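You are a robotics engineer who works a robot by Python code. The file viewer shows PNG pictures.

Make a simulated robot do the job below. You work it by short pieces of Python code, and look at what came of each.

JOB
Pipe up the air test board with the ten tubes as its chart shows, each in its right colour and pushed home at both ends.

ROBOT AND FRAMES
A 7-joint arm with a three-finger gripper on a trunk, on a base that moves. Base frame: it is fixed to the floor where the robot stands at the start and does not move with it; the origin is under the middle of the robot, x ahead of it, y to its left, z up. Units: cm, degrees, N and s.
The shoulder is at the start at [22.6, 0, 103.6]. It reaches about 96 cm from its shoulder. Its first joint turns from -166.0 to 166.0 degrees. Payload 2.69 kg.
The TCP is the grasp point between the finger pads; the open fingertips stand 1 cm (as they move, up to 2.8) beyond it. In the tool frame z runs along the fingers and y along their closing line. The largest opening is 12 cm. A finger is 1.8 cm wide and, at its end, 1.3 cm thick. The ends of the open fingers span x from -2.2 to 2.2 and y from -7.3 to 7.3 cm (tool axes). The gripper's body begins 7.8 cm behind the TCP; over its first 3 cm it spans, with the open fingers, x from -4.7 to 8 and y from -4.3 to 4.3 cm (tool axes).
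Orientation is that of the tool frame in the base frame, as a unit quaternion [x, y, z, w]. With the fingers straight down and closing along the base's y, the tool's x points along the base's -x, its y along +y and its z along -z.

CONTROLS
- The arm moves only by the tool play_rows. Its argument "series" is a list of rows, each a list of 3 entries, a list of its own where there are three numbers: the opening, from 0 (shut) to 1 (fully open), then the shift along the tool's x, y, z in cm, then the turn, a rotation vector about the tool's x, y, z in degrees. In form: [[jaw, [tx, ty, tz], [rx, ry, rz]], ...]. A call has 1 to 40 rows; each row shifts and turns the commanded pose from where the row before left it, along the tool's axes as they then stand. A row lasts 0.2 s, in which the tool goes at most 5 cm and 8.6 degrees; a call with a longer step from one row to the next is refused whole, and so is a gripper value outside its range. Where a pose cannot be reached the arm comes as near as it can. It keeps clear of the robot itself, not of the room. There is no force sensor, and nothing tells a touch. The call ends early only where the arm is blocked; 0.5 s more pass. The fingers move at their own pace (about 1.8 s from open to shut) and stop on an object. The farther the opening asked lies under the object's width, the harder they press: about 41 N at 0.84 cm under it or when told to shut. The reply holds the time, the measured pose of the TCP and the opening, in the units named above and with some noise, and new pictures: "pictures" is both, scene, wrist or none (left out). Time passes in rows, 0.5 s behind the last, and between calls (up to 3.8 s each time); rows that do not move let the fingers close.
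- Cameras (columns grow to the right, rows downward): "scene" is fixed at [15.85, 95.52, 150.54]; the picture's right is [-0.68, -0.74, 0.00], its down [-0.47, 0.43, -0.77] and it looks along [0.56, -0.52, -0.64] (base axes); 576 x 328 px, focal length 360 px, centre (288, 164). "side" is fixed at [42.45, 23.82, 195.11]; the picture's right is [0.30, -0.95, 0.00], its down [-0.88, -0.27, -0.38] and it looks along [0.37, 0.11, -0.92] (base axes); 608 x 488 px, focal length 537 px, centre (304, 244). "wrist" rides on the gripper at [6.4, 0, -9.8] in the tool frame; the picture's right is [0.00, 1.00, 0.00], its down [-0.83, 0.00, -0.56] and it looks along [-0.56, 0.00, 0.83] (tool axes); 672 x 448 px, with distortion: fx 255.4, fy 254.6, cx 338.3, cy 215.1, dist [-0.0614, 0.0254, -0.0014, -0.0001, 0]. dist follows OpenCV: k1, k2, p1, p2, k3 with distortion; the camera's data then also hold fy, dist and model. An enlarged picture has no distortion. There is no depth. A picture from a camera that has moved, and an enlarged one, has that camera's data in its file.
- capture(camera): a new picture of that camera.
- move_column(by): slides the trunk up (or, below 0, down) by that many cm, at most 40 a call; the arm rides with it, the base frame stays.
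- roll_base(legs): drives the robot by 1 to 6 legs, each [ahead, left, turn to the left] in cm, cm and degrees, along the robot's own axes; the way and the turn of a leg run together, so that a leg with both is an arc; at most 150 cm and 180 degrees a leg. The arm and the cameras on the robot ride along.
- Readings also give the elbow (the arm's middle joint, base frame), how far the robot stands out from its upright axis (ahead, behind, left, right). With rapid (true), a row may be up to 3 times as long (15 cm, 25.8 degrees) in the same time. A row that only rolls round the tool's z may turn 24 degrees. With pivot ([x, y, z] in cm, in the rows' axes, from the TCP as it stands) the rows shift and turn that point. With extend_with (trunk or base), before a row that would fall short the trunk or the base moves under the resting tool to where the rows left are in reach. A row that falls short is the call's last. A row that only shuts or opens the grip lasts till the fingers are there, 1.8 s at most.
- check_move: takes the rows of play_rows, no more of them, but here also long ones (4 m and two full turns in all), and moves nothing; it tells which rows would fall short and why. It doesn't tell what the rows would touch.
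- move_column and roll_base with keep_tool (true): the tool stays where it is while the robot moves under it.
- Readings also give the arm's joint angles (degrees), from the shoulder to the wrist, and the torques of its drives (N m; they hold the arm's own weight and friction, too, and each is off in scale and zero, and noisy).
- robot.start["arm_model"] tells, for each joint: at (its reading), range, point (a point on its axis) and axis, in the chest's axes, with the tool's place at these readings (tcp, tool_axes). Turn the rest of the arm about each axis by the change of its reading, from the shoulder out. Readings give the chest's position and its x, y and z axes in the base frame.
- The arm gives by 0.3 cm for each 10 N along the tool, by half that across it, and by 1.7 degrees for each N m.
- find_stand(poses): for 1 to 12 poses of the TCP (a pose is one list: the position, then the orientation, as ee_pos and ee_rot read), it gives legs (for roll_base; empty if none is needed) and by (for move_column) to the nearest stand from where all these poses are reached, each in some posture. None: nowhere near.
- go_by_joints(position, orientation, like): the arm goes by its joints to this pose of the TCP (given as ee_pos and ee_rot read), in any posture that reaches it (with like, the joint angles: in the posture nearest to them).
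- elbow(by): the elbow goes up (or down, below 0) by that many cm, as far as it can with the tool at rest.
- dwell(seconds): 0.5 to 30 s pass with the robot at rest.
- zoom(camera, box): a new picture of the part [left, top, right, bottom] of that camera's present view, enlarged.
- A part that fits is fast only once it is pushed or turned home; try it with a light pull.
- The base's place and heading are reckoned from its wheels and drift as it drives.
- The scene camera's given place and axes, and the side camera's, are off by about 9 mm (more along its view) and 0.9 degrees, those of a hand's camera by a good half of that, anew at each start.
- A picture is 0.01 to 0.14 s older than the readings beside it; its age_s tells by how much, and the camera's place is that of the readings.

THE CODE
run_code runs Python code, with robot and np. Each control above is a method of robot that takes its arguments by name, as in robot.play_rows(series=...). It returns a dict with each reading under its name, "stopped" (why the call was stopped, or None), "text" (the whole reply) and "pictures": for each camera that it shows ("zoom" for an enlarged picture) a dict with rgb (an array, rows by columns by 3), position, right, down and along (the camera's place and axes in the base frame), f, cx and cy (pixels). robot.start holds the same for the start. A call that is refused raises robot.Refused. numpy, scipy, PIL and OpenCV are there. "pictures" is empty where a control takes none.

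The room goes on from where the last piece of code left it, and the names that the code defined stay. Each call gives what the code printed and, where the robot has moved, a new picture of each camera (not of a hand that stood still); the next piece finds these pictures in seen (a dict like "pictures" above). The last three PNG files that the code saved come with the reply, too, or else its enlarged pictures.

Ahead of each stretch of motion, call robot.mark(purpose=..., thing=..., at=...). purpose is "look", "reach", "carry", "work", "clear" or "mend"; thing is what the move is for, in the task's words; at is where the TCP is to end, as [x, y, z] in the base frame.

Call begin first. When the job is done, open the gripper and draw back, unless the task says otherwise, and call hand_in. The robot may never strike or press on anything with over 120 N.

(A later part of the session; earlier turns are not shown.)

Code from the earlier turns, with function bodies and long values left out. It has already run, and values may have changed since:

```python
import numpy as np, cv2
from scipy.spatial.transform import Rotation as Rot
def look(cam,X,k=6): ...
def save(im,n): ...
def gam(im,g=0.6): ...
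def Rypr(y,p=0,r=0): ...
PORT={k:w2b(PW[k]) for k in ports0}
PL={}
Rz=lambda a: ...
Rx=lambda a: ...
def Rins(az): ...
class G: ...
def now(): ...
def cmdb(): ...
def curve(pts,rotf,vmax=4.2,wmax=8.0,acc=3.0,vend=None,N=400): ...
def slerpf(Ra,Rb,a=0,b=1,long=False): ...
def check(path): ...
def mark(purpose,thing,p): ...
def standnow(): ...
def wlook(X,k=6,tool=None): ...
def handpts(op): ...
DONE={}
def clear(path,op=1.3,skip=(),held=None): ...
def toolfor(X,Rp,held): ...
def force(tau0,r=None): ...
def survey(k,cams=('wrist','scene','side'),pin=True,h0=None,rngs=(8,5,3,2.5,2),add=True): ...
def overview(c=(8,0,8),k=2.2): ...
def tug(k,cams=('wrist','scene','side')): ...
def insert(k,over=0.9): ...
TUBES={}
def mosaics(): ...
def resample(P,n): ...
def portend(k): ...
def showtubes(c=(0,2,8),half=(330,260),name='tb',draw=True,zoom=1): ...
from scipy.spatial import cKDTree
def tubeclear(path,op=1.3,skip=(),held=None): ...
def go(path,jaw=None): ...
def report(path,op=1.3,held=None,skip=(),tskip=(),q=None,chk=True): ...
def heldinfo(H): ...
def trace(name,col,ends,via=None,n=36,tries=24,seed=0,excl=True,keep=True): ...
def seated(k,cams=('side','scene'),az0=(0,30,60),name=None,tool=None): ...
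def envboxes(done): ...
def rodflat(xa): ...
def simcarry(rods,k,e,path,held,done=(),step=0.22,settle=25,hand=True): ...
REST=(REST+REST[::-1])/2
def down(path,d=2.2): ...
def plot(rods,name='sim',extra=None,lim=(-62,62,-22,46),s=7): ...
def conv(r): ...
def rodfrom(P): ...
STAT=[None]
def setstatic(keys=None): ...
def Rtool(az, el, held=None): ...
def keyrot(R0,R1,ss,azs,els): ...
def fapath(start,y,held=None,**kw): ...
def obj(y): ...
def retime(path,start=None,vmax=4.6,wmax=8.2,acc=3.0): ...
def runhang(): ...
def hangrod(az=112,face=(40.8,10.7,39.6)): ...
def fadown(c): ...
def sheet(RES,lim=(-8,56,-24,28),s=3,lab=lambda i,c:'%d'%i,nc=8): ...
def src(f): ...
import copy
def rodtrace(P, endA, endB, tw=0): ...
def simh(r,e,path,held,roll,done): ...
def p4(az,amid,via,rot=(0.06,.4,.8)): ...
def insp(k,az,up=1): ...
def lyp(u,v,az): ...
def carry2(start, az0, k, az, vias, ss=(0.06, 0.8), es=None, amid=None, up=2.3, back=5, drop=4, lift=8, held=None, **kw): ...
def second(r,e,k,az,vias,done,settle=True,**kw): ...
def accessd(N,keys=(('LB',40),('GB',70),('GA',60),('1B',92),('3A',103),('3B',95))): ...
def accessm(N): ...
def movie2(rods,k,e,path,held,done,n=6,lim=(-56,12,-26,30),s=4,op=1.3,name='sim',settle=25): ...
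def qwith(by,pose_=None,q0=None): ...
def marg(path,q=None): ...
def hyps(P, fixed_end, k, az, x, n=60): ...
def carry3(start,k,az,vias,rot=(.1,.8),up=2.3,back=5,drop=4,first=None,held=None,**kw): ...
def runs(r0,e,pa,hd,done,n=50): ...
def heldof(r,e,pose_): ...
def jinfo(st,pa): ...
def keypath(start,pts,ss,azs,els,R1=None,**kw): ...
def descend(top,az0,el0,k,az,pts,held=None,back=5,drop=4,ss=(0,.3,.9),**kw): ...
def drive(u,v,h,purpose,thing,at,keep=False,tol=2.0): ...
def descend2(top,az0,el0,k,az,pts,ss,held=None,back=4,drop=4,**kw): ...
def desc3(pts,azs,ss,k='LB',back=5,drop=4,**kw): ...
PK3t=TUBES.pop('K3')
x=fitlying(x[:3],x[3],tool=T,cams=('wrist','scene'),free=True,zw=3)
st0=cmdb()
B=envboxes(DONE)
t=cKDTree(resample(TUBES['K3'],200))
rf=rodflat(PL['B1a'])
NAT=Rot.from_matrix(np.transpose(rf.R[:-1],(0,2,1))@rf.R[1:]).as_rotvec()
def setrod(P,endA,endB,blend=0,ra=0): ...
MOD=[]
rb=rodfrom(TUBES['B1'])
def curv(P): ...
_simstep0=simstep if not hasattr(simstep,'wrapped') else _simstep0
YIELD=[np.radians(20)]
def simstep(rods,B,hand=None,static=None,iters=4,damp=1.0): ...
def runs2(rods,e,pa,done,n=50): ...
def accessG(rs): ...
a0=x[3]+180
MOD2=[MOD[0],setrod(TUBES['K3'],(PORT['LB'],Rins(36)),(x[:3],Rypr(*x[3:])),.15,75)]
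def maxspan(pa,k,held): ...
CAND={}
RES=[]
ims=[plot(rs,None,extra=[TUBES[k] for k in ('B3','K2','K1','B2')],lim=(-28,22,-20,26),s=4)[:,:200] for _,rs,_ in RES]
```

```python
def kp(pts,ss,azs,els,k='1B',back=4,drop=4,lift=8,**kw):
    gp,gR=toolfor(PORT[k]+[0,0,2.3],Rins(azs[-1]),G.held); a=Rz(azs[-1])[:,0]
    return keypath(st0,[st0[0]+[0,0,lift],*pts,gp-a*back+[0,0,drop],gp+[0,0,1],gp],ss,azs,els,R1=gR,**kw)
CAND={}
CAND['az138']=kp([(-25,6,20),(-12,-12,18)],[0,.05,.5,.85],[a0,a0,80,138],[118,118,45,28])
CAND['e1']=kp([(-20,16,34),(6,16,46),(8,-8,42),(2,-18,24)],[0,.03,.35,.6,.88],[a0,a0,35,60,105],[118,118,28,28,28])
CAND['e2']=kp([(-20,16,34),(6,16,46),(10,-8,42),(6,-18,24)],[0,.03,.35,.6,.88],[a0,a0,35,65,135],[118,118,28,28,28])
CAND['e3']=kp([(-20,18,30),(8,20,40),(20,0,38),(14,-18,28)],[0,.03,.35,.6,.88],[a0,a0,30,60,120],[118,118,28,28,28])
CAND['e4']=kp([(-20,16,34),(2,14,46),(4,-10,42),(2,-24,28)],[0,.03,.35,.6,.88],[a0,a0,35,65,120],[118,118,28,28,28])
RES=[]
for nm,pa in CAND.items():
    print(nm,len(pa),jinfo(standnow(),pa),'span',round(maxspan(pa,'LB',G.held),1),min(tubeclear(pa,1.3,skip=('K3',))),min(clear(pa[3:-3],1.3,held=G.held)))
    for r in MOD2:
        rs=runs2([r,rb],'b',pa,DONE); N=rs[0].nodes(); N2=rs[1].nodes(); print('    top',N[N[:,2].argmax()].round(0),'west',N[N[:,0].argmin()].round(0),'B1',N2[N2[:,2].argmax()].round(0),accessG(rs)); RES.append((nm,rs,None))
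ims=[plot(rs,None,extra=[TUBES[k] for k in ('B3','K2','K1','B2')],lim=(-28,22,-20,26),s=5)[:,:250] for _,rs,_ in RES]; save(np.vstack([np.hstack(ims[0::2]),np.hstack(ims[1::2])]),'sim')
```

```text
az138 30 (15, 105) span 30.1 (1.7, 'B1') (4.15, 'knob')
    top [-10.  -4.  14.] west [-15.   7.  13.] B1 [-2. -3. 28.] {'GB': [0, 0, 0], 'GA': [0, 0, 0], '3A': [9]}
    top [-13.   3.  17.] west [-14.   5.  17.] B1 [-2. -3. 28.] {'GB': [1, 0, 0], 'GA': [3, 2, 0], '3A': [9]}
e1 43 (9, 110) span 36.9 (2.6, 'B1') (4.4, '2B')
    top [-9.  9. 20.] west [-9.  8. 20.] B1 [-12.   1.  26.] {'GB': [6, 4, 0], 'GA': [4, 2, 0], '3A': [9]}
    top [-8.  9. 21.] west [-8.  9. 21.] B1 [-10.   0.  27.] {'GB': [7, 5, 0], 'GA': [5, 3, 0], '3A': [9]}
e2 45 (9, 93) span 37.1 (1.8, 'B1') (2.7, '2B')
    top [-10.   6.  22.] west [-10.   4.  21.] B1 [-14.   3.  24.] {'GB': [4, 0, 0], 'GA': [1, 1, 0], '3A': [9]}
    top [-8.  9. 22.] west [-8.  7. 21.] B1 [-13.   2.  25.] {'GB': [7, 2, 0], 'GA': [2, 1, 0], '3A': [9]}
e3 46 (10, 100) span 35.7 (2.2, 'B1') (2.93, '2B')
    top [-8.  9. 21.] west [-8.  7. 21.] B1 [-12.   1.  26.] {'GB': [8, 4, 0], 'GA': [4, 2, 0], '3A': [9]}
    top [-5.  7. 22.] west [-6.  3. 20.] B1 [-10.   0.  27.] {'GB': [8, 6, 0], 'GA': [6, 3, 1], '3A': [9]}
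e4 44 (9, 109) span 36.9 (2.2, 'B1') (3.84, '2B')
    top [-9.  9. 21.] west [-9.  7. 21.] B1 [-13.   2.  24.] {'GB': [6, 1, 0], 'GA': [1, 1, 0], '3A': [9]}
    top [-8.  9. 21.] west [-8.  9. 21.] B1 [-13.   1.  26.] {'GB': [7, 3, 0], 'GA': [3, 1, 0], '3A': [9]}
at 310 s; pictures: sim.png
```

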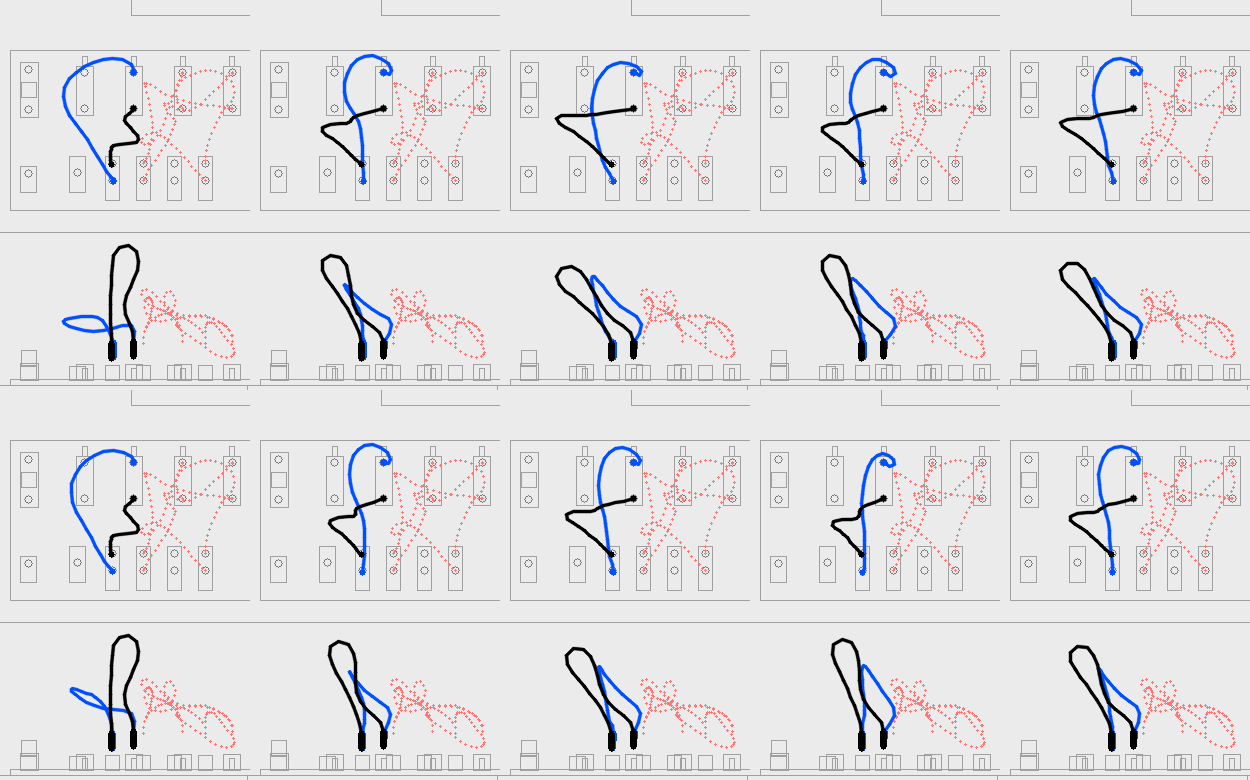

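```python
CAND={}
CAND['f1']=kp([(-20,18,30),(8,20,40),(20,0,38),(12,-18,28)],[0,.03,.35,.6,.88],[a0,a0,30,50,90],[118,118,28,28,28])
CAND['f2']=kp([(-20,18,30),(8,18,42),(28,2,34),(20,-18,28)],[0,.03,.35,.6,.88],[a0,a0,25,40,92],[118,118,28,28,28])
CAND['f3']=kp([(-20,18,30),(6,16,42),(24,-4,36),(22,-24,26),(2,-20,20)],[0,.03,.3,.6,.9],[a0,a0,25,45,92],[118,118,28,28,28])
CAND['f4']=kp([(-20,16,32),(4,14,44),(16,-8,40),(12,-24,28)],[0,.03,.35,.6,.88],[a0,a0,30,50,80],[118,118,28,28,28])
RES=[]
for nm,pa in CAND.items():
    print(nm,len(pa),jinfo(standnow(),pa),'span',round(maxspan(pa,'LB',G.held),1),min(tubeclear(pa,1.3,skip=('K3',))),min(clear(pa[3:-3],1.3,held=G.held)))
    for r in MOD2:
        rs=runs2([r,rb],'b',pa,DONE); N=rs[0].nodes(); N2=rs[1].nodes(); print('    top',N[N[:,2].argmax()].round(0),'west',N[N[:,0].argmin()].round(0),'B1',N2[N2[:,2].argmax()].round(0),accessG(rs)); RES.append((nm,rs,None))
ims=[plot(rs,None,extra=[TUBES[k] for k in ('B3','K2','K1','B2')],lim=(-28,22,-20,26),s=5)[:,:250] for _,rs,_ in RES]; save(np.vstack([np.hstack(ims[0::2]),np.hstack(ims[1::2])]),'sim')
```

```text
f1 44 (10, 117) span 35.8 (2.8, 'B1') (4.51, '2B')
    top [-7.  9. 21.] west [-7.  7. 20.] B1 [-9.  0. 27.] {'GB': [8, 6, 0], 'GA': [5, 3, 1], '3A': [9]}
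    top [-5.  7. 22.] west [ -6. -11.  10.] B1 [-7. -1. 28.] {'GB': [8, 7, 1], 'GA': [6, 5, 1], '3A': [9]}
f2 47 (9, 115) span 38.8 (2.7, 'B1') (3.9, '2B')
    top [-5.  8. 22.] west [-6.  5. 20.] B1 [-10.   0.  27.] {'GB': [8, 5, 0], 'GA': [5, 3, 1], '3A': [9]}
    top [-3.  8. 22.] west [ -6. -11.  10.] B1 [-8. -0. 27.] {'GB': [8, 6, 0], 'GA': [6, 4, 1], '3A': [9]}
f3 48 (10, 117) span 41.1 (2.7, 'B1') (5.2, '2B')
    top [-5.  8. 22.] west [-6.  5. 20.] B1 [-9.  0. 27.] {'GB': [8, 6, 0], 'GA': [5, 4, 1], '3A': [9]}
    top [-3.  5. 22.] west [-6. -2. 14.] B1 [-8. -0. 27.] {'GB': [8, 6, 0], 'GA': [6, 4, 1], '3A': [9]}
f4 44 (8, 120) span 38.9 (2.9, 'B1') (4.98, '2B')
    top [-7.  9. 21.] west [-7.  7. 21.] B1 [-9.  0. 27.] {'GB': [8, 6, 0], 'GA': [5, 3, 1], '3A': [9]}
    top [-6.  9. 22.] west [-6.  7. 21.] B1 [-8. -1. 27.] {'GB': [8, 7, 1], 'GA': [6, 4, 1], '3A': [9]}
at 310 s; pictures: sim.png
```

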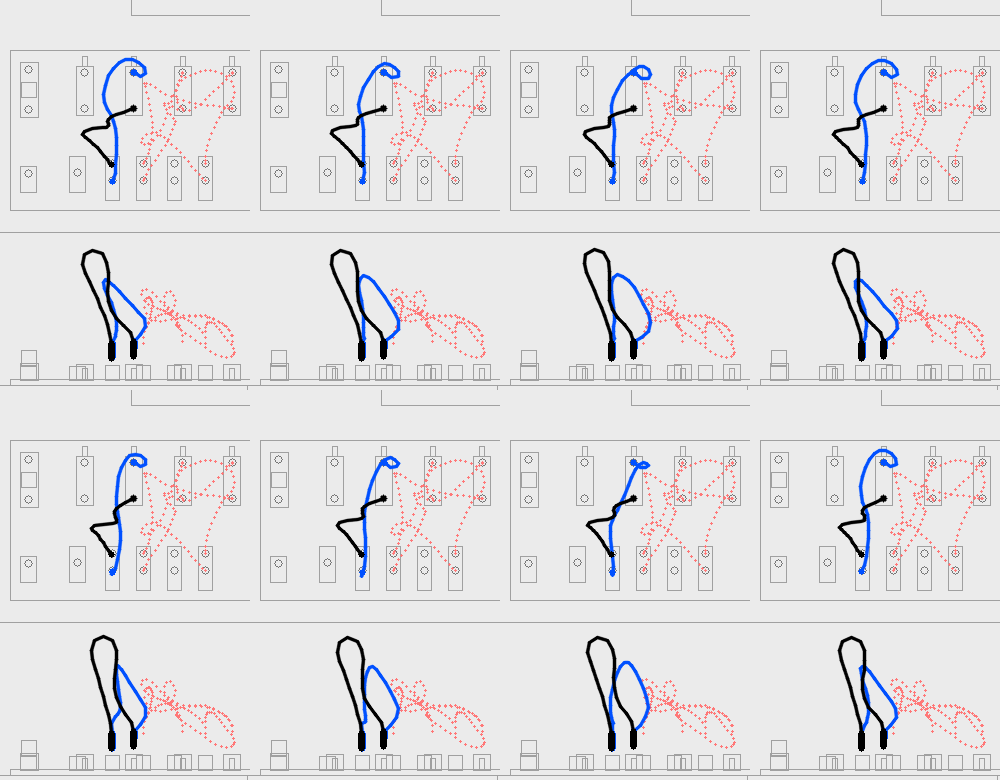

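```python
pa=kp([(-20,18,30),(8,20,41),(20,0,38),(12,-18,28)],[0,.03,.35,.6,.88],[a0,a0,30,50,92],[118,118,28,28,28],vmax=4.2,wmax=8.2)
qe=report(pa,1.3,held=G.held,tskip=('K3',)); marg(pa); print([(i,p.round(0).tolist()) for i,(p,R) in enumerate(pa)][::3])
```

```text
rows 40 every row is in reach
 env 0.6table 2.6 5.0 5.5 6.6 8.3 9.8 10.9 12.1 13.5 15.1 17.0 18.9 19.6 18.7 18.0 17.6 18.0 18.9 20.1 21.6 23.6 25.9 26.2 25.5 24.4 23.4 22.6 20.6 18.6 16.6 14.8 13.4 11.4 8.8 6.1 4.5 3.2 1.61B 0.91B
 tubes 17.2 17.8 18.5 19.3 20.1 20.8 21.8 21.8 21.4 20.8 20.1 19.6 19.3 19.1 18.3 17.8 17.7 16.8 16.1 15.8 15.3 14.6 14.3 13.8 13.8 13.9 14.1 14.8 15.7 14.8 13.9 12.7 11.6 10.4 8.7 6.5 4.8 4.1 3.1 2.7
 arm to tubes 8.5 env (12.3, 'knob') margin 3.0 q end [112.  70. -79. 119. -74.  54. -32.] elbow 10
 arm to tubes 8.5 env (12.3, 'knob') margin 0.0 q end [109.  60. -72. 119. -81.  63. -29.] elbow 5
    [52.  3. 60. 28. 45. 11. 82.] end [112.  70. -79. 119. -74.  54. -32.] [113.  10.] lowest elbow 10
    [55. 23. 62. 28. 13.  0. 80.] end [109.  60. -72. 119. -81.  63. -29.] [125.   5.] lowest elbow 5
[(0, [-31.0, 14.0, 4.0]), (3, [-29.0, 15.0, 13.0]), (6, [-25.0, 16.0, 19.0]), (9, [-22.0, 17.0, 24.0]), (12, [-17.0, 17.0, 28.0]), (15, [-11.0, 18.0, 32.0]), (18, [-1.0, 18.0, 37.0]), (21, [9.0, 14.0, 39.0]), (24, [16.0, 4.0, 38.0]), (27, [16.0, -6.0, 34.0]), (30, [12.0, -14.0, 29.0]), (33, [5.0, -17.0, 23.0]), (36, [-3.0, -16.0, 15.0]), (39, [-5.0, -13.0, 10.0])]
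at 310 s; pictures: scene, wrist, side
```

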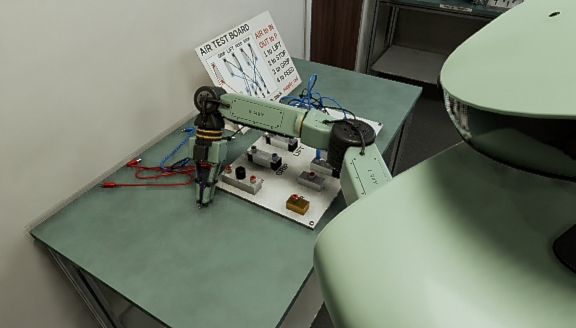

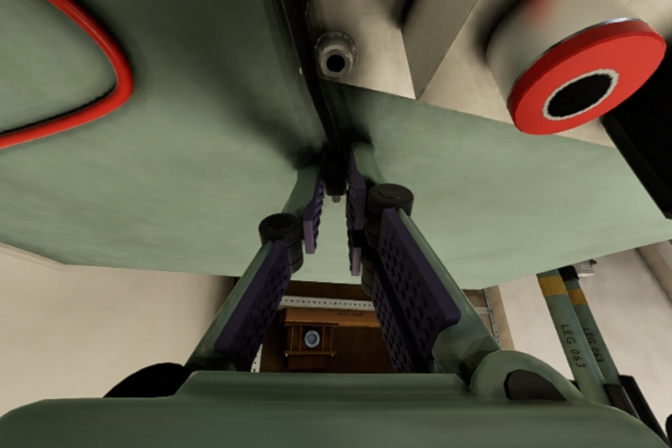

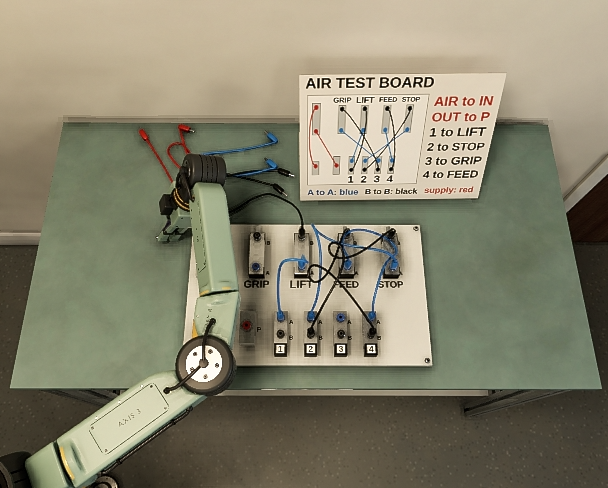

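```python
p1=retime(pa[:31],vmax=4.2); rest=pa[31:]; print(len(p1),check(p1))
mark('carry',G.thing,p1[-1][0]); go(p1); overview((2,0,16),2.0)
```

```text
32 every row is in reach
t 316.7 tcp [ 12.1  -13.4   28.97] err [0.09 0.18 0.12] [0.2  0.11 0.19] open 1.3 q [ 90.  81. -51.  89. -84.  69. -17.] tau [ 3.43 19.87  8.97  1.47 -0.28 -1.9  -0.27] stop None
swivel, elbow h [126.  18.]
at 317 s; pictures: scene, wrist, side, v1.png, v2.png
```

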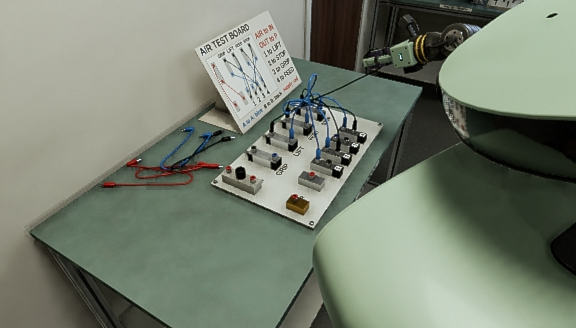

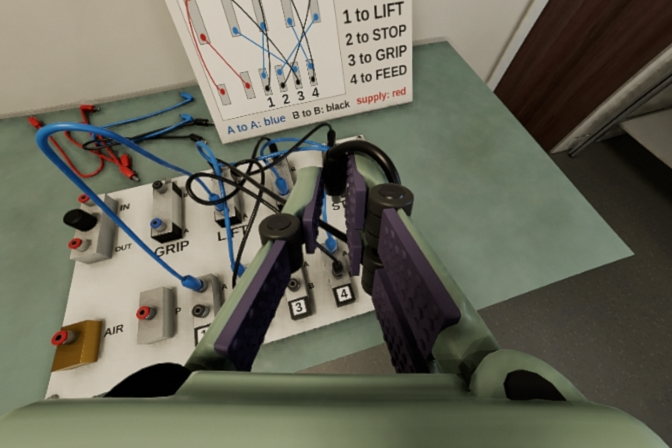

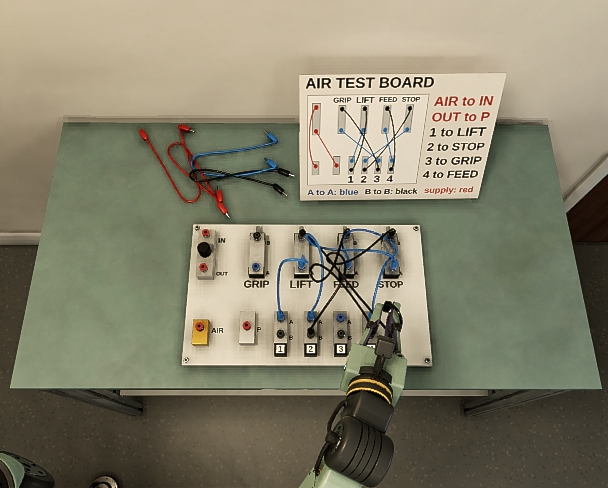

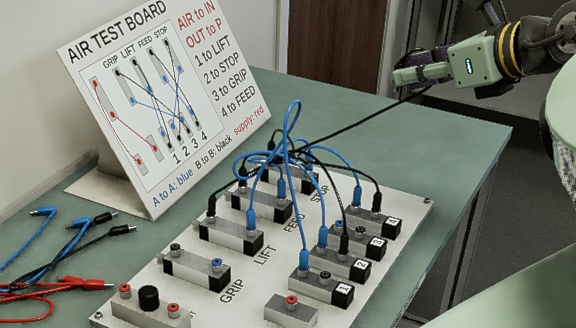

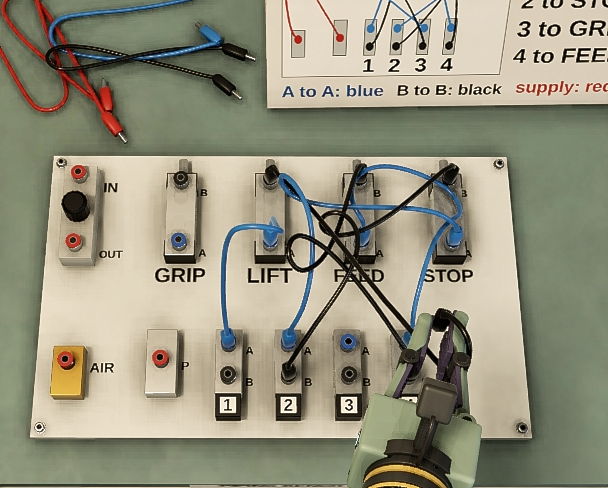

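```python
p,R=now(); c=p+R@np.array([0,1,0.]); print(force(np.array([0.4,19,9,1,0,-1.5,-.2])))
save(gam(look('scene',c,6)['rgb'],.6),'v1'); save(gam(look('side',c,5)['rgb'],.7),'v2'); save(gam(wlook(c,2.2)['rgb'],.6),'v3')
```

```text
[ 0.48  3.45 -1.45]
at 317 s; pictures: v1.png, v2.png, v3.png
```

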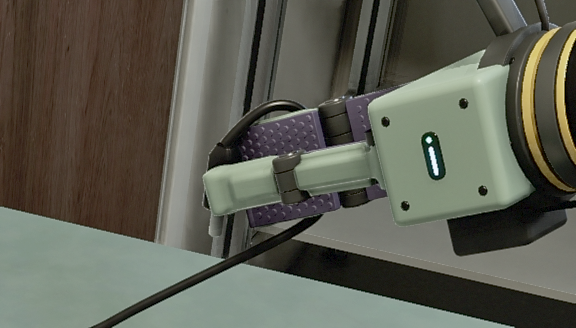

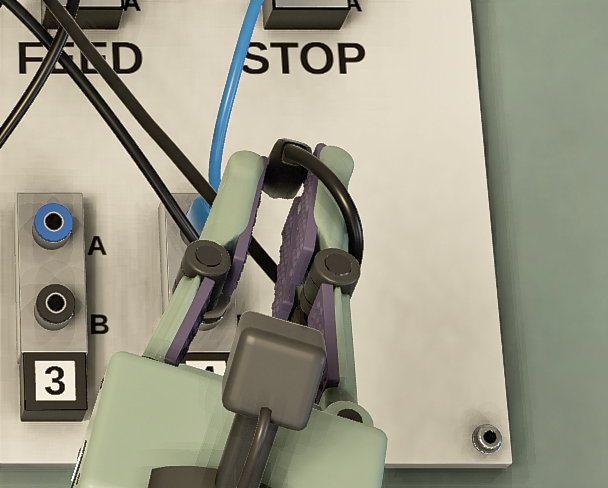

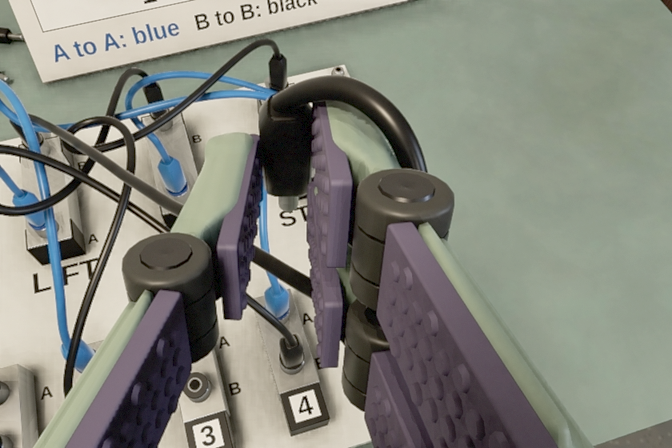

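```python
st0=cmdb(); p,R=st0; f=R@np.array([0,0,1.]); az0=np.degrees(np.arctan2(f[1],f[0])); print(az0)
pa=keypath(st0,[(8,-11.5,27.5),(2,-14,27),(-1,-18,26.5)],[0,.1,1],[az0,az0+3,128],[28,29,45],vmax=2.2,wmax=7)
print([round(np.linalg.norm(p_+R_@(G.held[0]-3*G.held[1][:,0])-PORT['LB']-[0,0,3]),1) for p_,R_ in [st0]+pa]); qe=report(pa,1.3,held=G.held,tskip=('K3',)); marg(pa)
if 'every' in check(pa):
    mark('mend',G.thing,pa[-1][0]); go(pa); p,R=now(); c=p+R@np.array([0,1,0.]); save(gam(look('scene',c,3.5)['rgb'],.6),'v1'); save(gam(look('side',c,3)['rgb'],.7),'v2')
```

```text
72.77674673463899
[np.float64(33.6), np.float64(33.3), np.float64(32.5), np.float64(31.5), np.float64(30.6), np.float64(30.0), np.float64(29.8), np.float64(29.7), np.float64(29.9), np.float64(30.2), np.float64(30.7), np.float64(31.3), np.float64(31.9), np.float64(32.2), np.float64(32.4)]
rows 14 every row is in reach
 env 16.6 16.3 16.0 15.9 15.9 15.3 14.8 14.5 14.3 14.3 14.4 14.6 14.8 14.8
 tubes 13.6 12.7 11.3 10.0 9.2 8.9 9.1 8.9 9.2 9.5 10.1 10.7 11.1 11.3
 arm to tubes 29.0 env (24.4, 'table') margin 6.0 q end [ 84.  86. -50.  77. -58. 109. -55.] elbow 22
 arm to tubes 29.0 env (24.4, 'table') margin 4.0 q end [ 82.  85. -47.  77. -60. 111. -54.] elbow 21
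    [ 74.  38.  96.  57.  80.   6. 117.] end [ 84.  86. -50.  77. -58. 109. -55.] [126.  22.] lowest elbow 18
    [ 74.  39.  96.  57.  80.   4. 118.] end [ 82.  85. -47.  77. -60. 111. -54.] [129.  21.] lowest elbow 18
t 320.2 tcp [ -0.82 -18.08  26.56] err [ 0.18 -0.08  0.06] [-0.03  0.21 -0.17] open 1.3 q [ 87.  92. -57.  76. -51. 105. -59.] tau [ 0.14 17.86  7.17  2.29  1.31 -0.58 -0.16] stop None
swivel, elbow h [116.  25.]
at 320 s; pictures: scene, wrist, side, v1.png, v2.png
```

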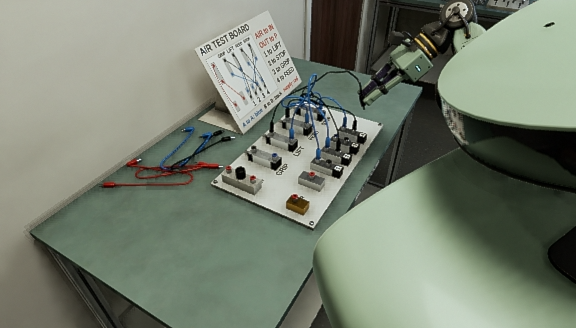

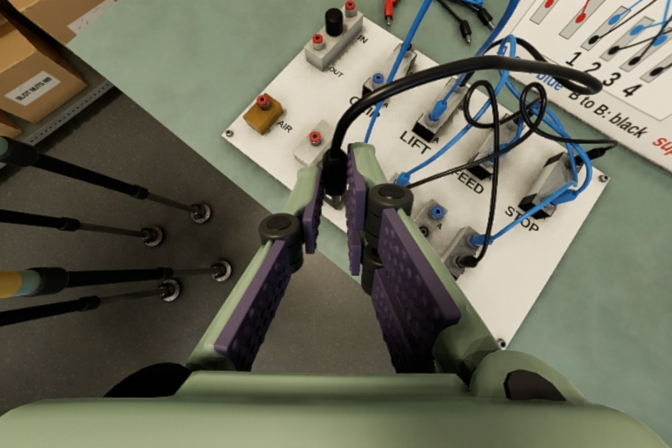

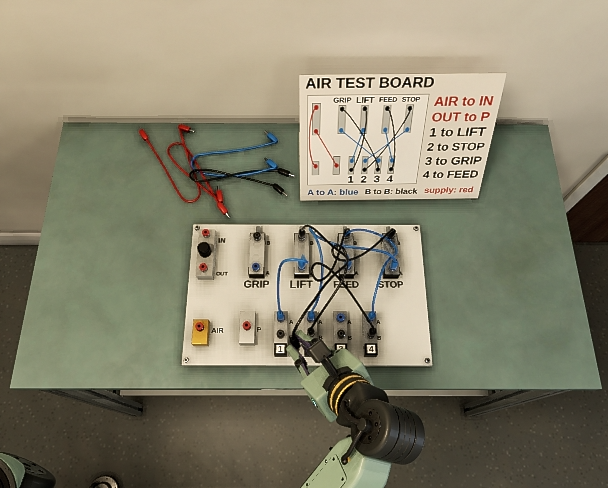

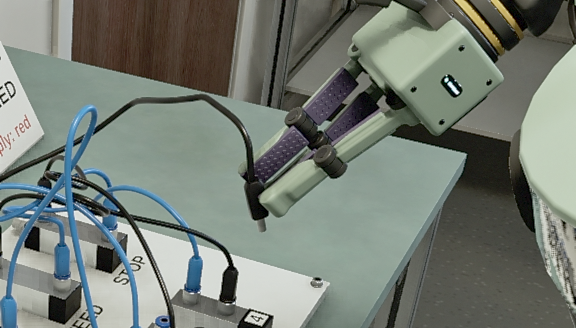

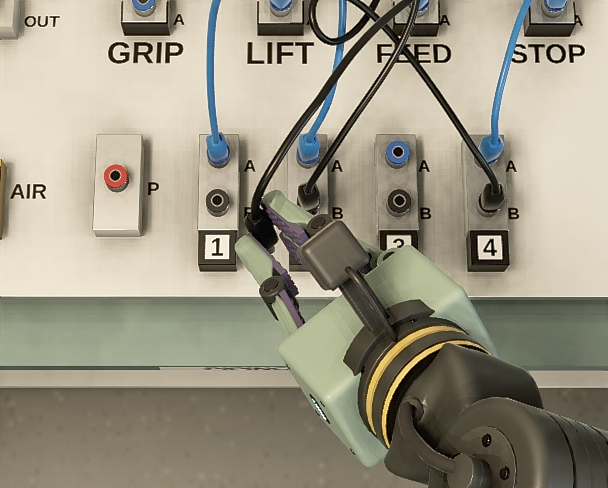

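```python
T,H=survey('1B'); heldinfo(H); G.held=H
Xa=T[0]+T[1]@H[0]; Ra=T[1]@H[1]; mosaics()
P=trace('K3','K',(portend('LB'),(Xa-3*Ra[:,0],-Ra[:,0])),via=[(-0.5,10.5,12),(3,6,18),(6,0,24),(5,-6,28),(1,-12,31)]); print(P.round(0)[::3])
for k,c,e in [('B3','B',('SA','2A')),('K2','K',('FB','4B')),('K1','K',('SB','2B')),('B1','B',('LA','1A')),('B2','B',('FA','4A'))]:
    Pk=TUBES[k]; ee=e if np.linalg.norm(Pk[0]-PORT[e[0]])<5 else e[::-1]; trace(k,c,(portend(ee[0]),portend(ee[1])),tries=0)
showtubes((2,0,14),half=(300,260))
```

```text
['OUT', 'GA', 'AIR', 'P', '3A', '3B']
pnp [-0.15 -0.02 -0.05  0.08 -0.06  0.06] res 0.006224691888778303
held [ 0.02 -0.03  0.13  0.65 -0.35  0.92] sd [0.01 0.   0.01 0.61 0.18 0.1 ] rms 0.51
face [ 3.44 -6.39 18.07] tip [ 3.71 -6.7  16.75] dir [ 0.19 -0.23 -0.95] true-cmd [ 0.15 -0.06 -0.09]
vs nominal: shift [ 0.02 -0.03  0.13] rot [ 0.65 -0.35  0.92]
  thumb corner [-1.88 -0.59 -0.14]  rear finger inner [-1.44  0.7   0.06]  rear finger outer [-3.03  0.72 -0.77]  front finger inner [-0.69  0.7   0.45]
K3 cost [3.75] top [ -0.81 -12.35  29.99]
[[ -1.  11.   9.]
 [ -1.  11.  12.]
 [  0.   9.  16.]
 [  2.   7.  18.]
 [  4.   4.  20.]
 [  5.   1.  21.]
 [  5.  -1.  24.]
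 [  5.  -5.  26.]
 [  5.  -8.  27.]
 [  2. -10.  29.]
 [ -1. -12.  30.]
 [ -3. -15.  29.]]
B3 cost [4.32] top [ 1.45  5.44 17.94]
K2 cost [5.15] top [ 0.72 -1.01 18.69]
K1 cost [7.13] top [ 6.06  2.34 19.36]
B1 cost [2.28] top [-2.68 -2.71 27.86]
B2 cost [5.3] top [13.79 -1.93 12.74]
at 320 s; pictures: t.png, tb.png
```

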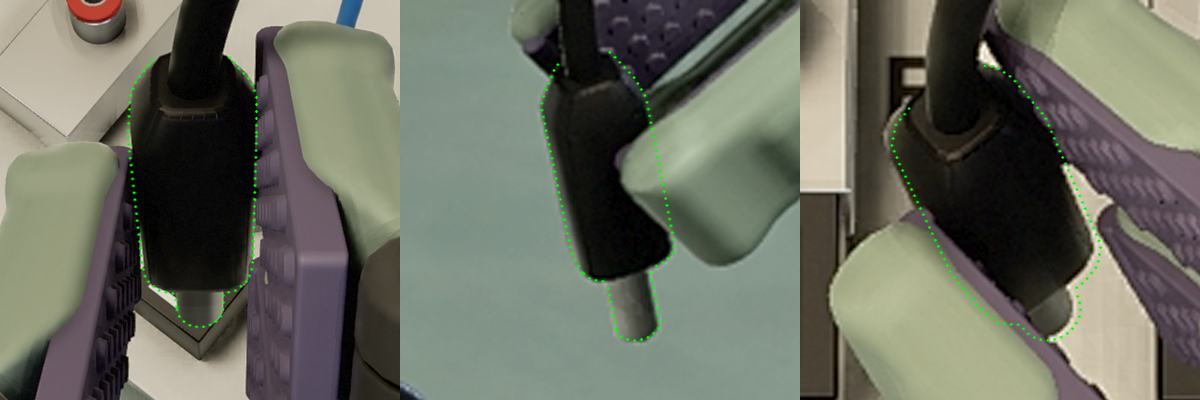

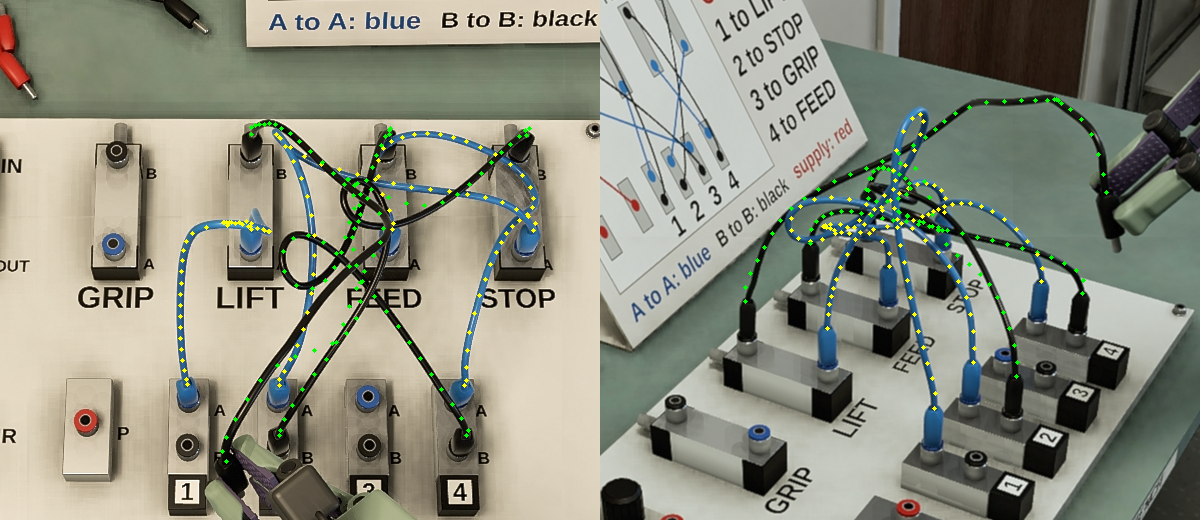

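```python
st0=cmdb(); setstatic(['B3','K2','K1','B2']); rb=rodfrom(TUBES['B1']); r0=setrod(TUBES['K3'],(PORT['LB'],Rins(36)),(Xa,Ra),0); RES=[]; CAND={}
for az in (90,105,120,132):
    gp,gR=toolfor(PORT['1B']+[0,0,2.3],Rins(az),G.held); a=Rz(az)[:,0]
    pa=curve([st0[0],gp-a*3+[0,0,8],gp-a*.5+[0,0,2],gp],slerpf(st0[1],gR,0,.8),vmax=2.6); CAND[az]=pa
    sp,sR=toolfor(PORT['1B'],Rins(az),G.held); print(az,len(pa),clear([(sp,sR)],2.7,skip=('1B',)),tubeclear([(sp,sR)],2.7,skip=('K3',)),check(pa)); marg(pa)
    rs=runs2([r0,rb],'b',pa,DONE); N=rs[0].nodes(); N2=rs[1].nodes(); print('    top',N[N[:,2].argmax()].round(0),'east',N[N[:,0].argmax()].round(0),'B1',N2[N2[:,2].argmax()].round(0),accessG(rs)); RES.append((az,rs,None))
ims=[plot(rs,None,extra=[TUBES[k] for k in ('B3','K2','K1','B2')],lim=(-28,22,-20,26),s=5)[:,:250] for _,rs,_ in RES]; save(np.hstack(ims),'sim')
```

```text
90 13 [(0.44, 'v-5')] [(2.7, 'B1')] every row is in reach
    [ 54.  33.  73.  28.  85.  11. 113.] end [110.  63. -74. 119. -79.  60. -28.] [121.   6.] lowest elbow 6
    [ 50.  33.  61.  28. 101.  11. 113.] end [114.  82. -86. 119. -63.  42. -36.] [99. 17.] lowest elbow 17
    top [ 4.  6. 17.] east [ 8. -0. 16.] B1 [-2. -3. 28.] {'GB': [8, 8, 3], 'GA': [7, 7, 2], '3A': [2]}
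105 12 [(0.52, 'v-5')] [(2.3, 'B1')] every row is in reach
    [ 61.  33.  78.  40.  97.  11. 113.] end [103.  63. -69. 107. -67.  72. -45.] [123.   7.] lowest elbow 7
    [ 56.  33.  62.  40. 113.  11. 113.] end [107.  82. -85. 107. -47.  56. -57.] [100.  17.] lowest elbow 17
    top [ 4.  6. 17.] east [ 8. -0. 16.] B1 [-2. -3. 28.] {'GB': [8, 8, 3], 'GA': [7, 7, 2], '3A': [1]}
120 11 [(0.62, 'v-5')] [(1.9, 'B1')] every row is in reach
    [ 70.  33.  81.  54. 106.  11. 113.] end [ 94.  66. -66.  93. -58.  84. -59.] [123.   9.] lowest elbow 9
    [ 65.  33.  63.  54. 113.  11. 101.] end [ 99.  83. -84.  93. -39.  71. -71.] [100.  18.] lowest elbow 18
    top [ 4.  7. 17.] east [ 8. -0. 17.] B1 [-2. -3. 28.] {'GB': [8, 8, 3], 'GA': [7, 7, 2], '3A': [2]}
132 11 [(0.66, 'v-5')] [(1.2, 'K1')] every row is in reach
    [ 77.  33.  82.  65. 111.  11. 103.] end [ 87.  69. -65.  82. -53.  95. -69.] [122.  10.] lowest elbow 10
    [ 73.  33.  64.  65. 113.  11.  92.] end [ 91.  84. -83.  82. -36.  84. -80.] [99. 18.] lowest elbow 18
    top [ 8. -2. 17.] east [ 8.  0. 17.] B1 [-2. -3. 28.] {'GB': [8, 8, 3], 'GA': [7, 7, 2], '3A': [2]}
at 320 s; pictures: scene, wrist, side, sim.png
```

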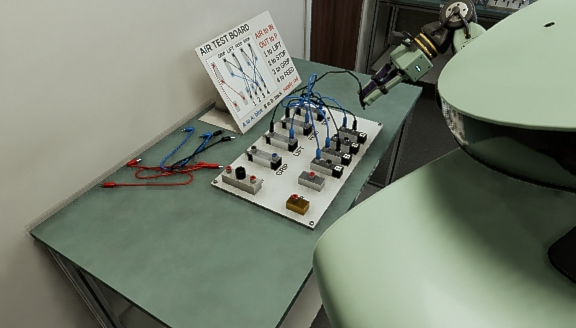

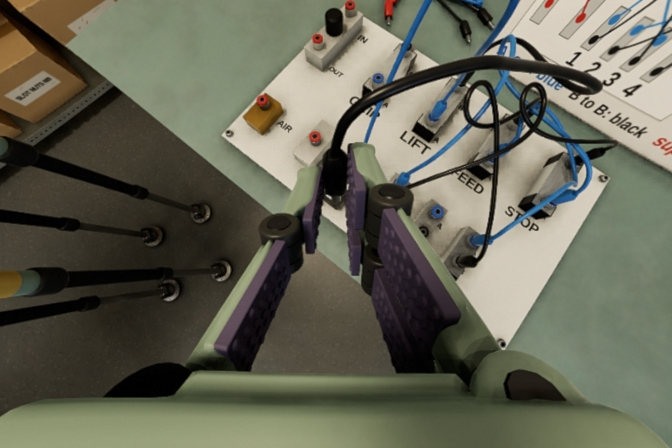

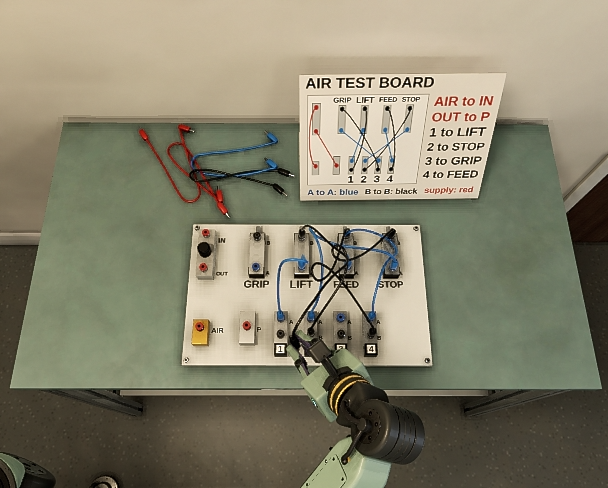

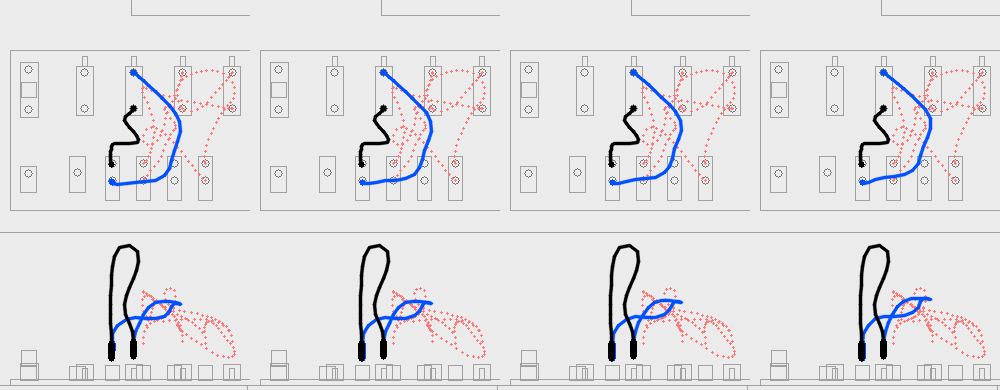

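```python
RES=[]; CAND={}
def d4(pts,azs,els,ss,back=2.5,drop=5):
    gp,gR=toolfor(PORT['1B']+[0,0,2.3],Rins(azs[-1]),G.held); a=Rz(azs[-1])[:,0]
    return keypath(st0,[*pts,gp-a*back+[0,0,drop],gp-a*.3+[0,0,1.5],gp],ss,azs,els,R1=gR,vmax=2.8)
CAND['north']=d4([(-3,-11,24)],[128,140,130],[45,45,28],[0,.4,.9],back=0.5,drop=6)
CAND['west']=d4([(-10,-15,24)],[128,135,125],[45,40,28],[0,.4,.9],back=0,drop=5)
CAND['pull']=d4([(-6,-30,24),(-7,-27,16)],[128,110,110],[45,35,28],[0,.3,.9],back=6,drop=3)
CAND['pull2']=d4([(-6,-30,26),(-9,-25,20)],[128,100,125],[45,35,28],[0,.3,.9],back=3,drop=5)
CAND['low']=d4([(-3,-24,18)],[128,125,125],[45,35,28],[0,.3,.9],back=8,drop=2)
r1=setrod(TUBES['K3'],(PORT['LB'],Rins(36)),(Xa,Ra),.12,75)
for nm,pa in CAND.items():
    print(nm,len(pa),'span',round(maxspan(pa,'LB',G.held),1),min(tubeclear(pa,1.3,skip=('K3',))),jinfo(standnow(),pa))
    for rr in (r0,r1):
        rs=runs2([rr,rb],'b',pa,DONE); N=rs[0].nodes(); N2=rs[1].nodes(); print('    top',N[N[:,2].argmax()].round(0),'east',N[N[:,0].argmax()].round(0),'B1',N2[N2[:,2].argmax()].round(0),accessG(rs)); RES.append((az,rs,None))
ims=[plot(rs,None,extra=[TUBES[k] for k in ('B3','K2','K1','B2')],lim=(-28,22,-20,26),s=5)[:,:250] for _,rs,_ in RES]; save(np.vstack([np.hstack(ims[0::2]),np.hstack(ims[1::2])]),'sim')
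```

```text
north 12 span 32.2 (1.8, 'B1') (18, 93)
    top [ 6.  6. 17.] east [ 8.  0. 17.] B1 [-2. -3. 28.] {'GB': [8, 8, 3], 'GA': [7, 7, 2], '3A': [2]}
    top [ 5. -1. 20.] east [ 6.  3. 20.] B1 [-2. -3. 28.] {'GB': [8, 8, 3], 'GA': [7, 7, 2], '3A': [5]}
west 12 span 32.4 (2.0, 'B1') (19, 96)
    top [ 6.  5. 17.] east [ 8.  0. 17.] B1 [-2. -3. 28.] {'GB': [8, 8, 3], 'GA': [7, 7, 2], '3A': [2]}
    top [ 5. -1. 20.] east [ 6.  3. 20.] B1 [-2. -3. 28.] {'GB': [8, 8, 3], 'GA': [7, 7, 2], '3A': [5]}
pull 16 span 39.2 (2.4, 'B1') (19, 123)
    top [ 5.  3. 18.] east [ 7. -1. 18.] B1 [-2. -3. 28.] {'GB': [8, 8, 3], 'GA': [7, 7, 2], '3A': [2]}
    top [-0.  6. 18.] east [ 4. -8. 15.] B1 [-2. -3. 28.] {'GB': [8, 8, 3], 'GA': [7, 7, 2], '3A': [2]}
pull2 18 span 39.2 (2.0, 'B1') (19, 126)
    top [ 4.  5. 18.] east [ 7. -0. 18.] B1 [-2. -3. 28.] {'GB': [8, 8, 3], 'GA': [7, 7, 2], '3A': [2]}
    top [-1.  7. 19.] east [ 4. -7. 15.] B1 [-2. -3. 28.] {'GB': [8, 8, 3], 'GA': [7, 7, 2], '3A': [2]}
low 12 span 32.8 (2.0, 'B1') (19, 104)
    top [ 6. -5. 18.] east [ 7. -1. 18.] B1 [-2. -3. 28.] {'GB': [8, 8, 3], 'GA': [7, 7, 2], '3A': [3]}
    top [ 5. -1. 20.] east [ 6.  3. 20.] B1 [-2. -3. 28.] {'GB': [8, 8, 3], 'GA': [7, 7, 2], '3A': [5]}
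at 320 s; pictures: sim.png
```

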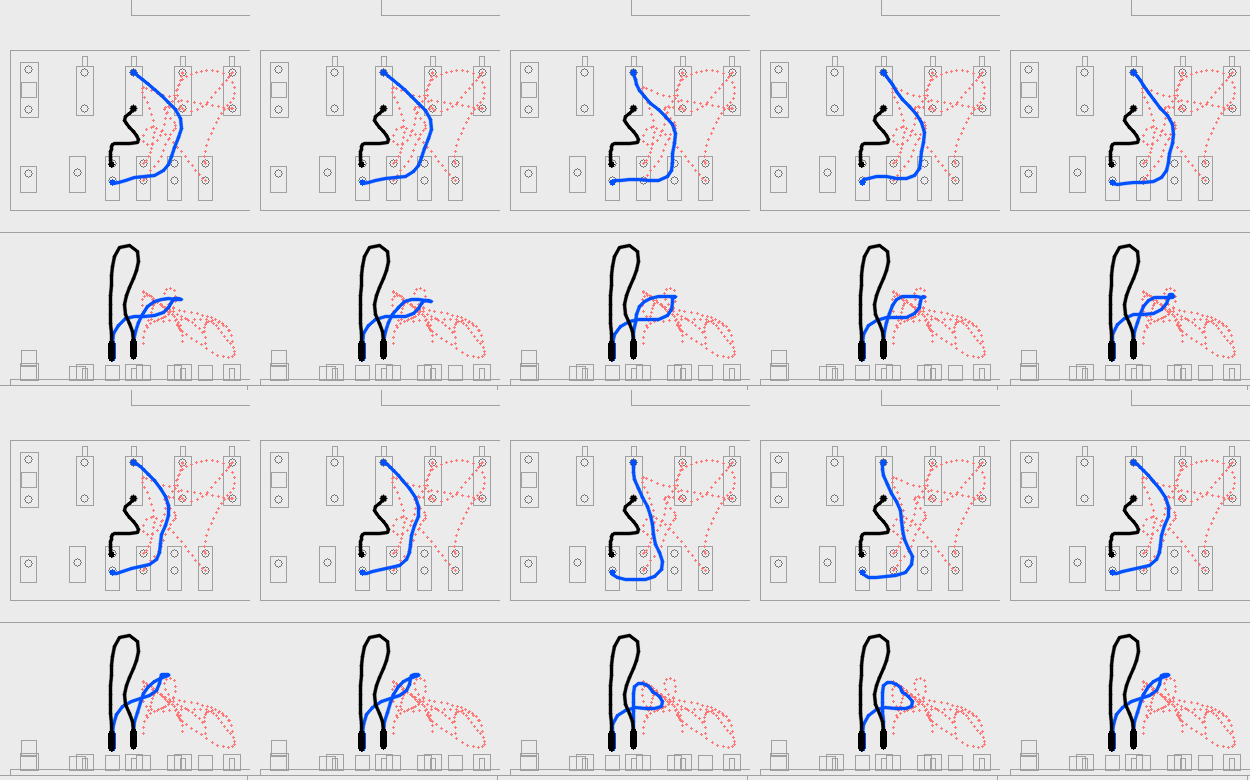

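```python
gp,gR=toolfor(PORT['1B']+[0,0,2.3],Rins(124),G.held); a=Rz(124)[:,0]
pa=curve([st0[0],gp-a*2.5+[0,0,8],gp-a*.4+[0,0,2],gp],slerpf(st0[1],gR,0,.8),vmax=2.4); qe=report(pa,1.3,held=G.held,tskip=('K3',))
mark('carry',G.thing,gp); go(pa); T,H=survey('1B'); heldinfo(H); overview((0,0,12),2.6)
```

```text
rows 11 every row is in reach
 env 14.5 13.4 11.7 9.9 8.2 6.3 4.5 3.1 2.3 1.31B 0.91B
 tubes 11.1 10.8 9.8 8.3 6.6 5.0 3.8 3.2 2.7 2.2 2.0
 arm to tubes 13.6 env (17.7, 'table') margin 11.0 q end [ 92.  67. -66.  90. -56.  88. -63.] elbow 9
 arm to tubes 13.6 env (17.7, 'table') margin 11.0 q end [ 96.  83. -84.  90. -38.  76. -74.] elbow 18
t 323.4 tcp [ -3.75 -12.49  10.11] err [ 0.15 -0.08  0.18] [-0.26 -0.17  0.02] open 1.3 q [ 91.  67. -64.  89. -57.  89. -62.] tau [-0.23 17.2   7.33  3.68  1.8  -0.66 -0.14] stop None
swivel, elbow h [124.   9.]
['OUT', 'GB', 'AIR', 'P', '1B', '3A', '3B']
pnp [ 0.05  0.02 -0.    0.04 -0.01 -0.09] res 0.004787402052207367
held [ 0.03  0.   -0.02  0.04 -0.38 -0.2 ] sd [0.01 0.   0.01 0.61 0.16 0.1 ] rms 0.45
face [ 0.1  -0.01  2.27] tip [ 0.1  -0.02  0.89] dir [ 0.   -0.01 -1.  ] true-cmd [ 0.11 -0.01  0.01]
vs nominal: shift [ 0.06 -0.03  0.11] rot [ 0.7  -0.72  0.72]
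  thumb corner [-1.92 -0.6  -0.11]  rear finger inner [-1.47  0.7   0.09]  rear finger outer [-3.07  0.71 -0.73]  front finger inner [-0.73  0.69  0.48]
at 323 s; pictures: scene, wrist, side, t.png, v1.png, v2.png
```

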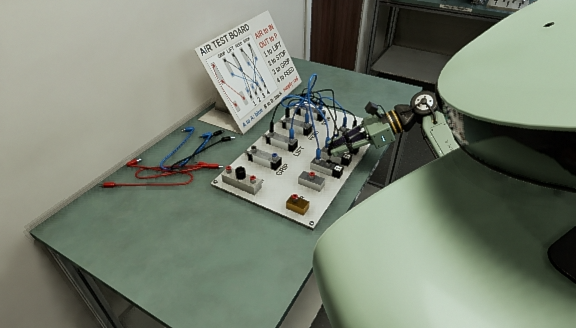

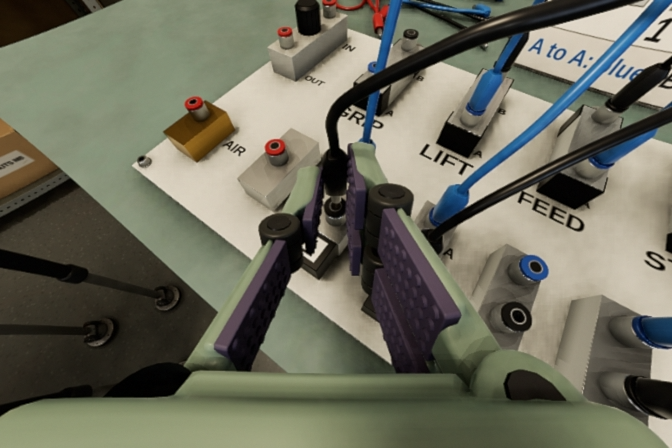

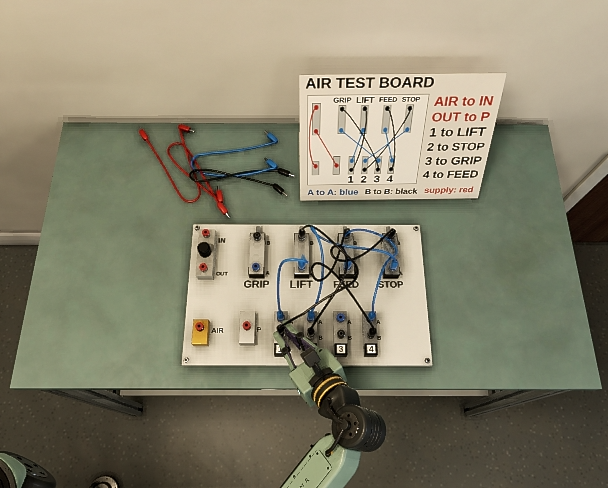

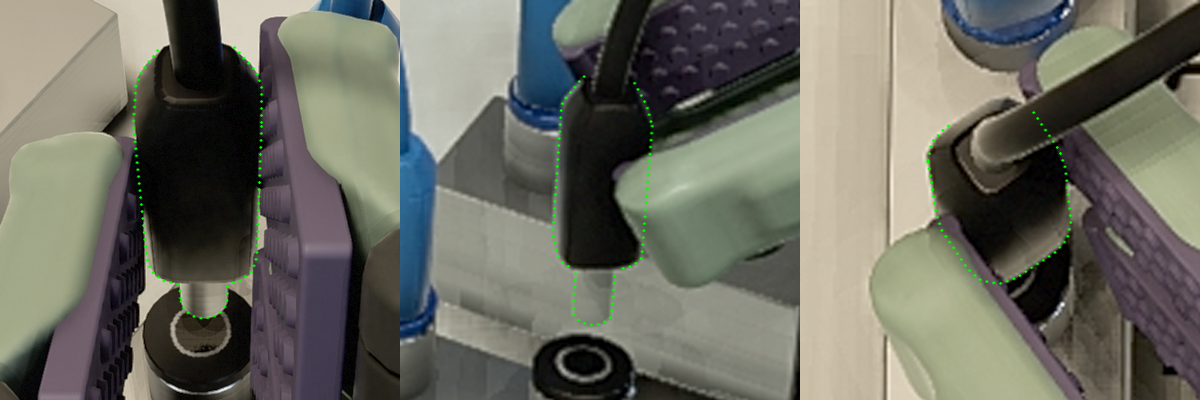

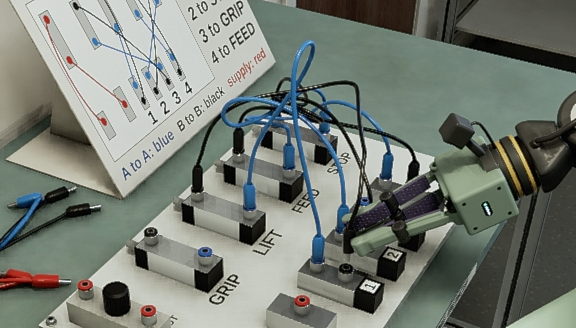

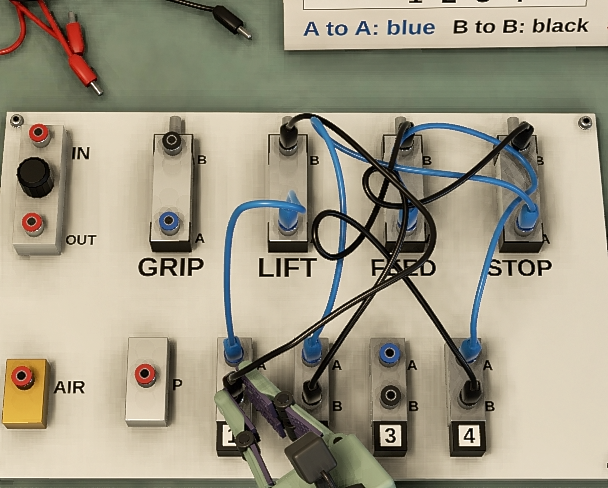

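```python
if insert('1B'): f=tug('1B'); print('face',f)
save(np.hstack([seated(k) for k in ('LB','LA','1A','2A','2B','FB')]),'s')
```

```text
stage1 face 0.69 F [0.53 0.41 8.64]
stage2 face 0.07 F [ 1.43  2.81 19.79]
pull F [-0.37 -2.03 -8.03] face by reading 0.22
['AIR', 'P', '3A', '3B']
pnp [-0.06  0.   -0.07  0.02 -0.03 -0.04] res 0.0020437019136592713
held [-0.02  0.02 -0.   -0.72  0.86  0.59] sd [0.01 0.01 0.01 0.59 0.21 0.19] rms 0.4
face [-0.01 -0.02  0.02] tip [-0.01  0.   -1.36] dir [-0.    0.01 -1.  ] true-cmd [ 0.1  -0.03 -0.28]
face 0.022458896902911363
LB face -0.43 az 10 rms 0.61
LA face 0.0 az 46 rms 0.49
1A face -0.04 az 21 rms 0.51
2A face -0.0 az 19 rms 0.5
2B face 0.05 az 20 rms 0.43
FB face -0.04 az 12 rms 0.47
at 328 s; pictures: scene, wrist, side, t.png, s.png
```

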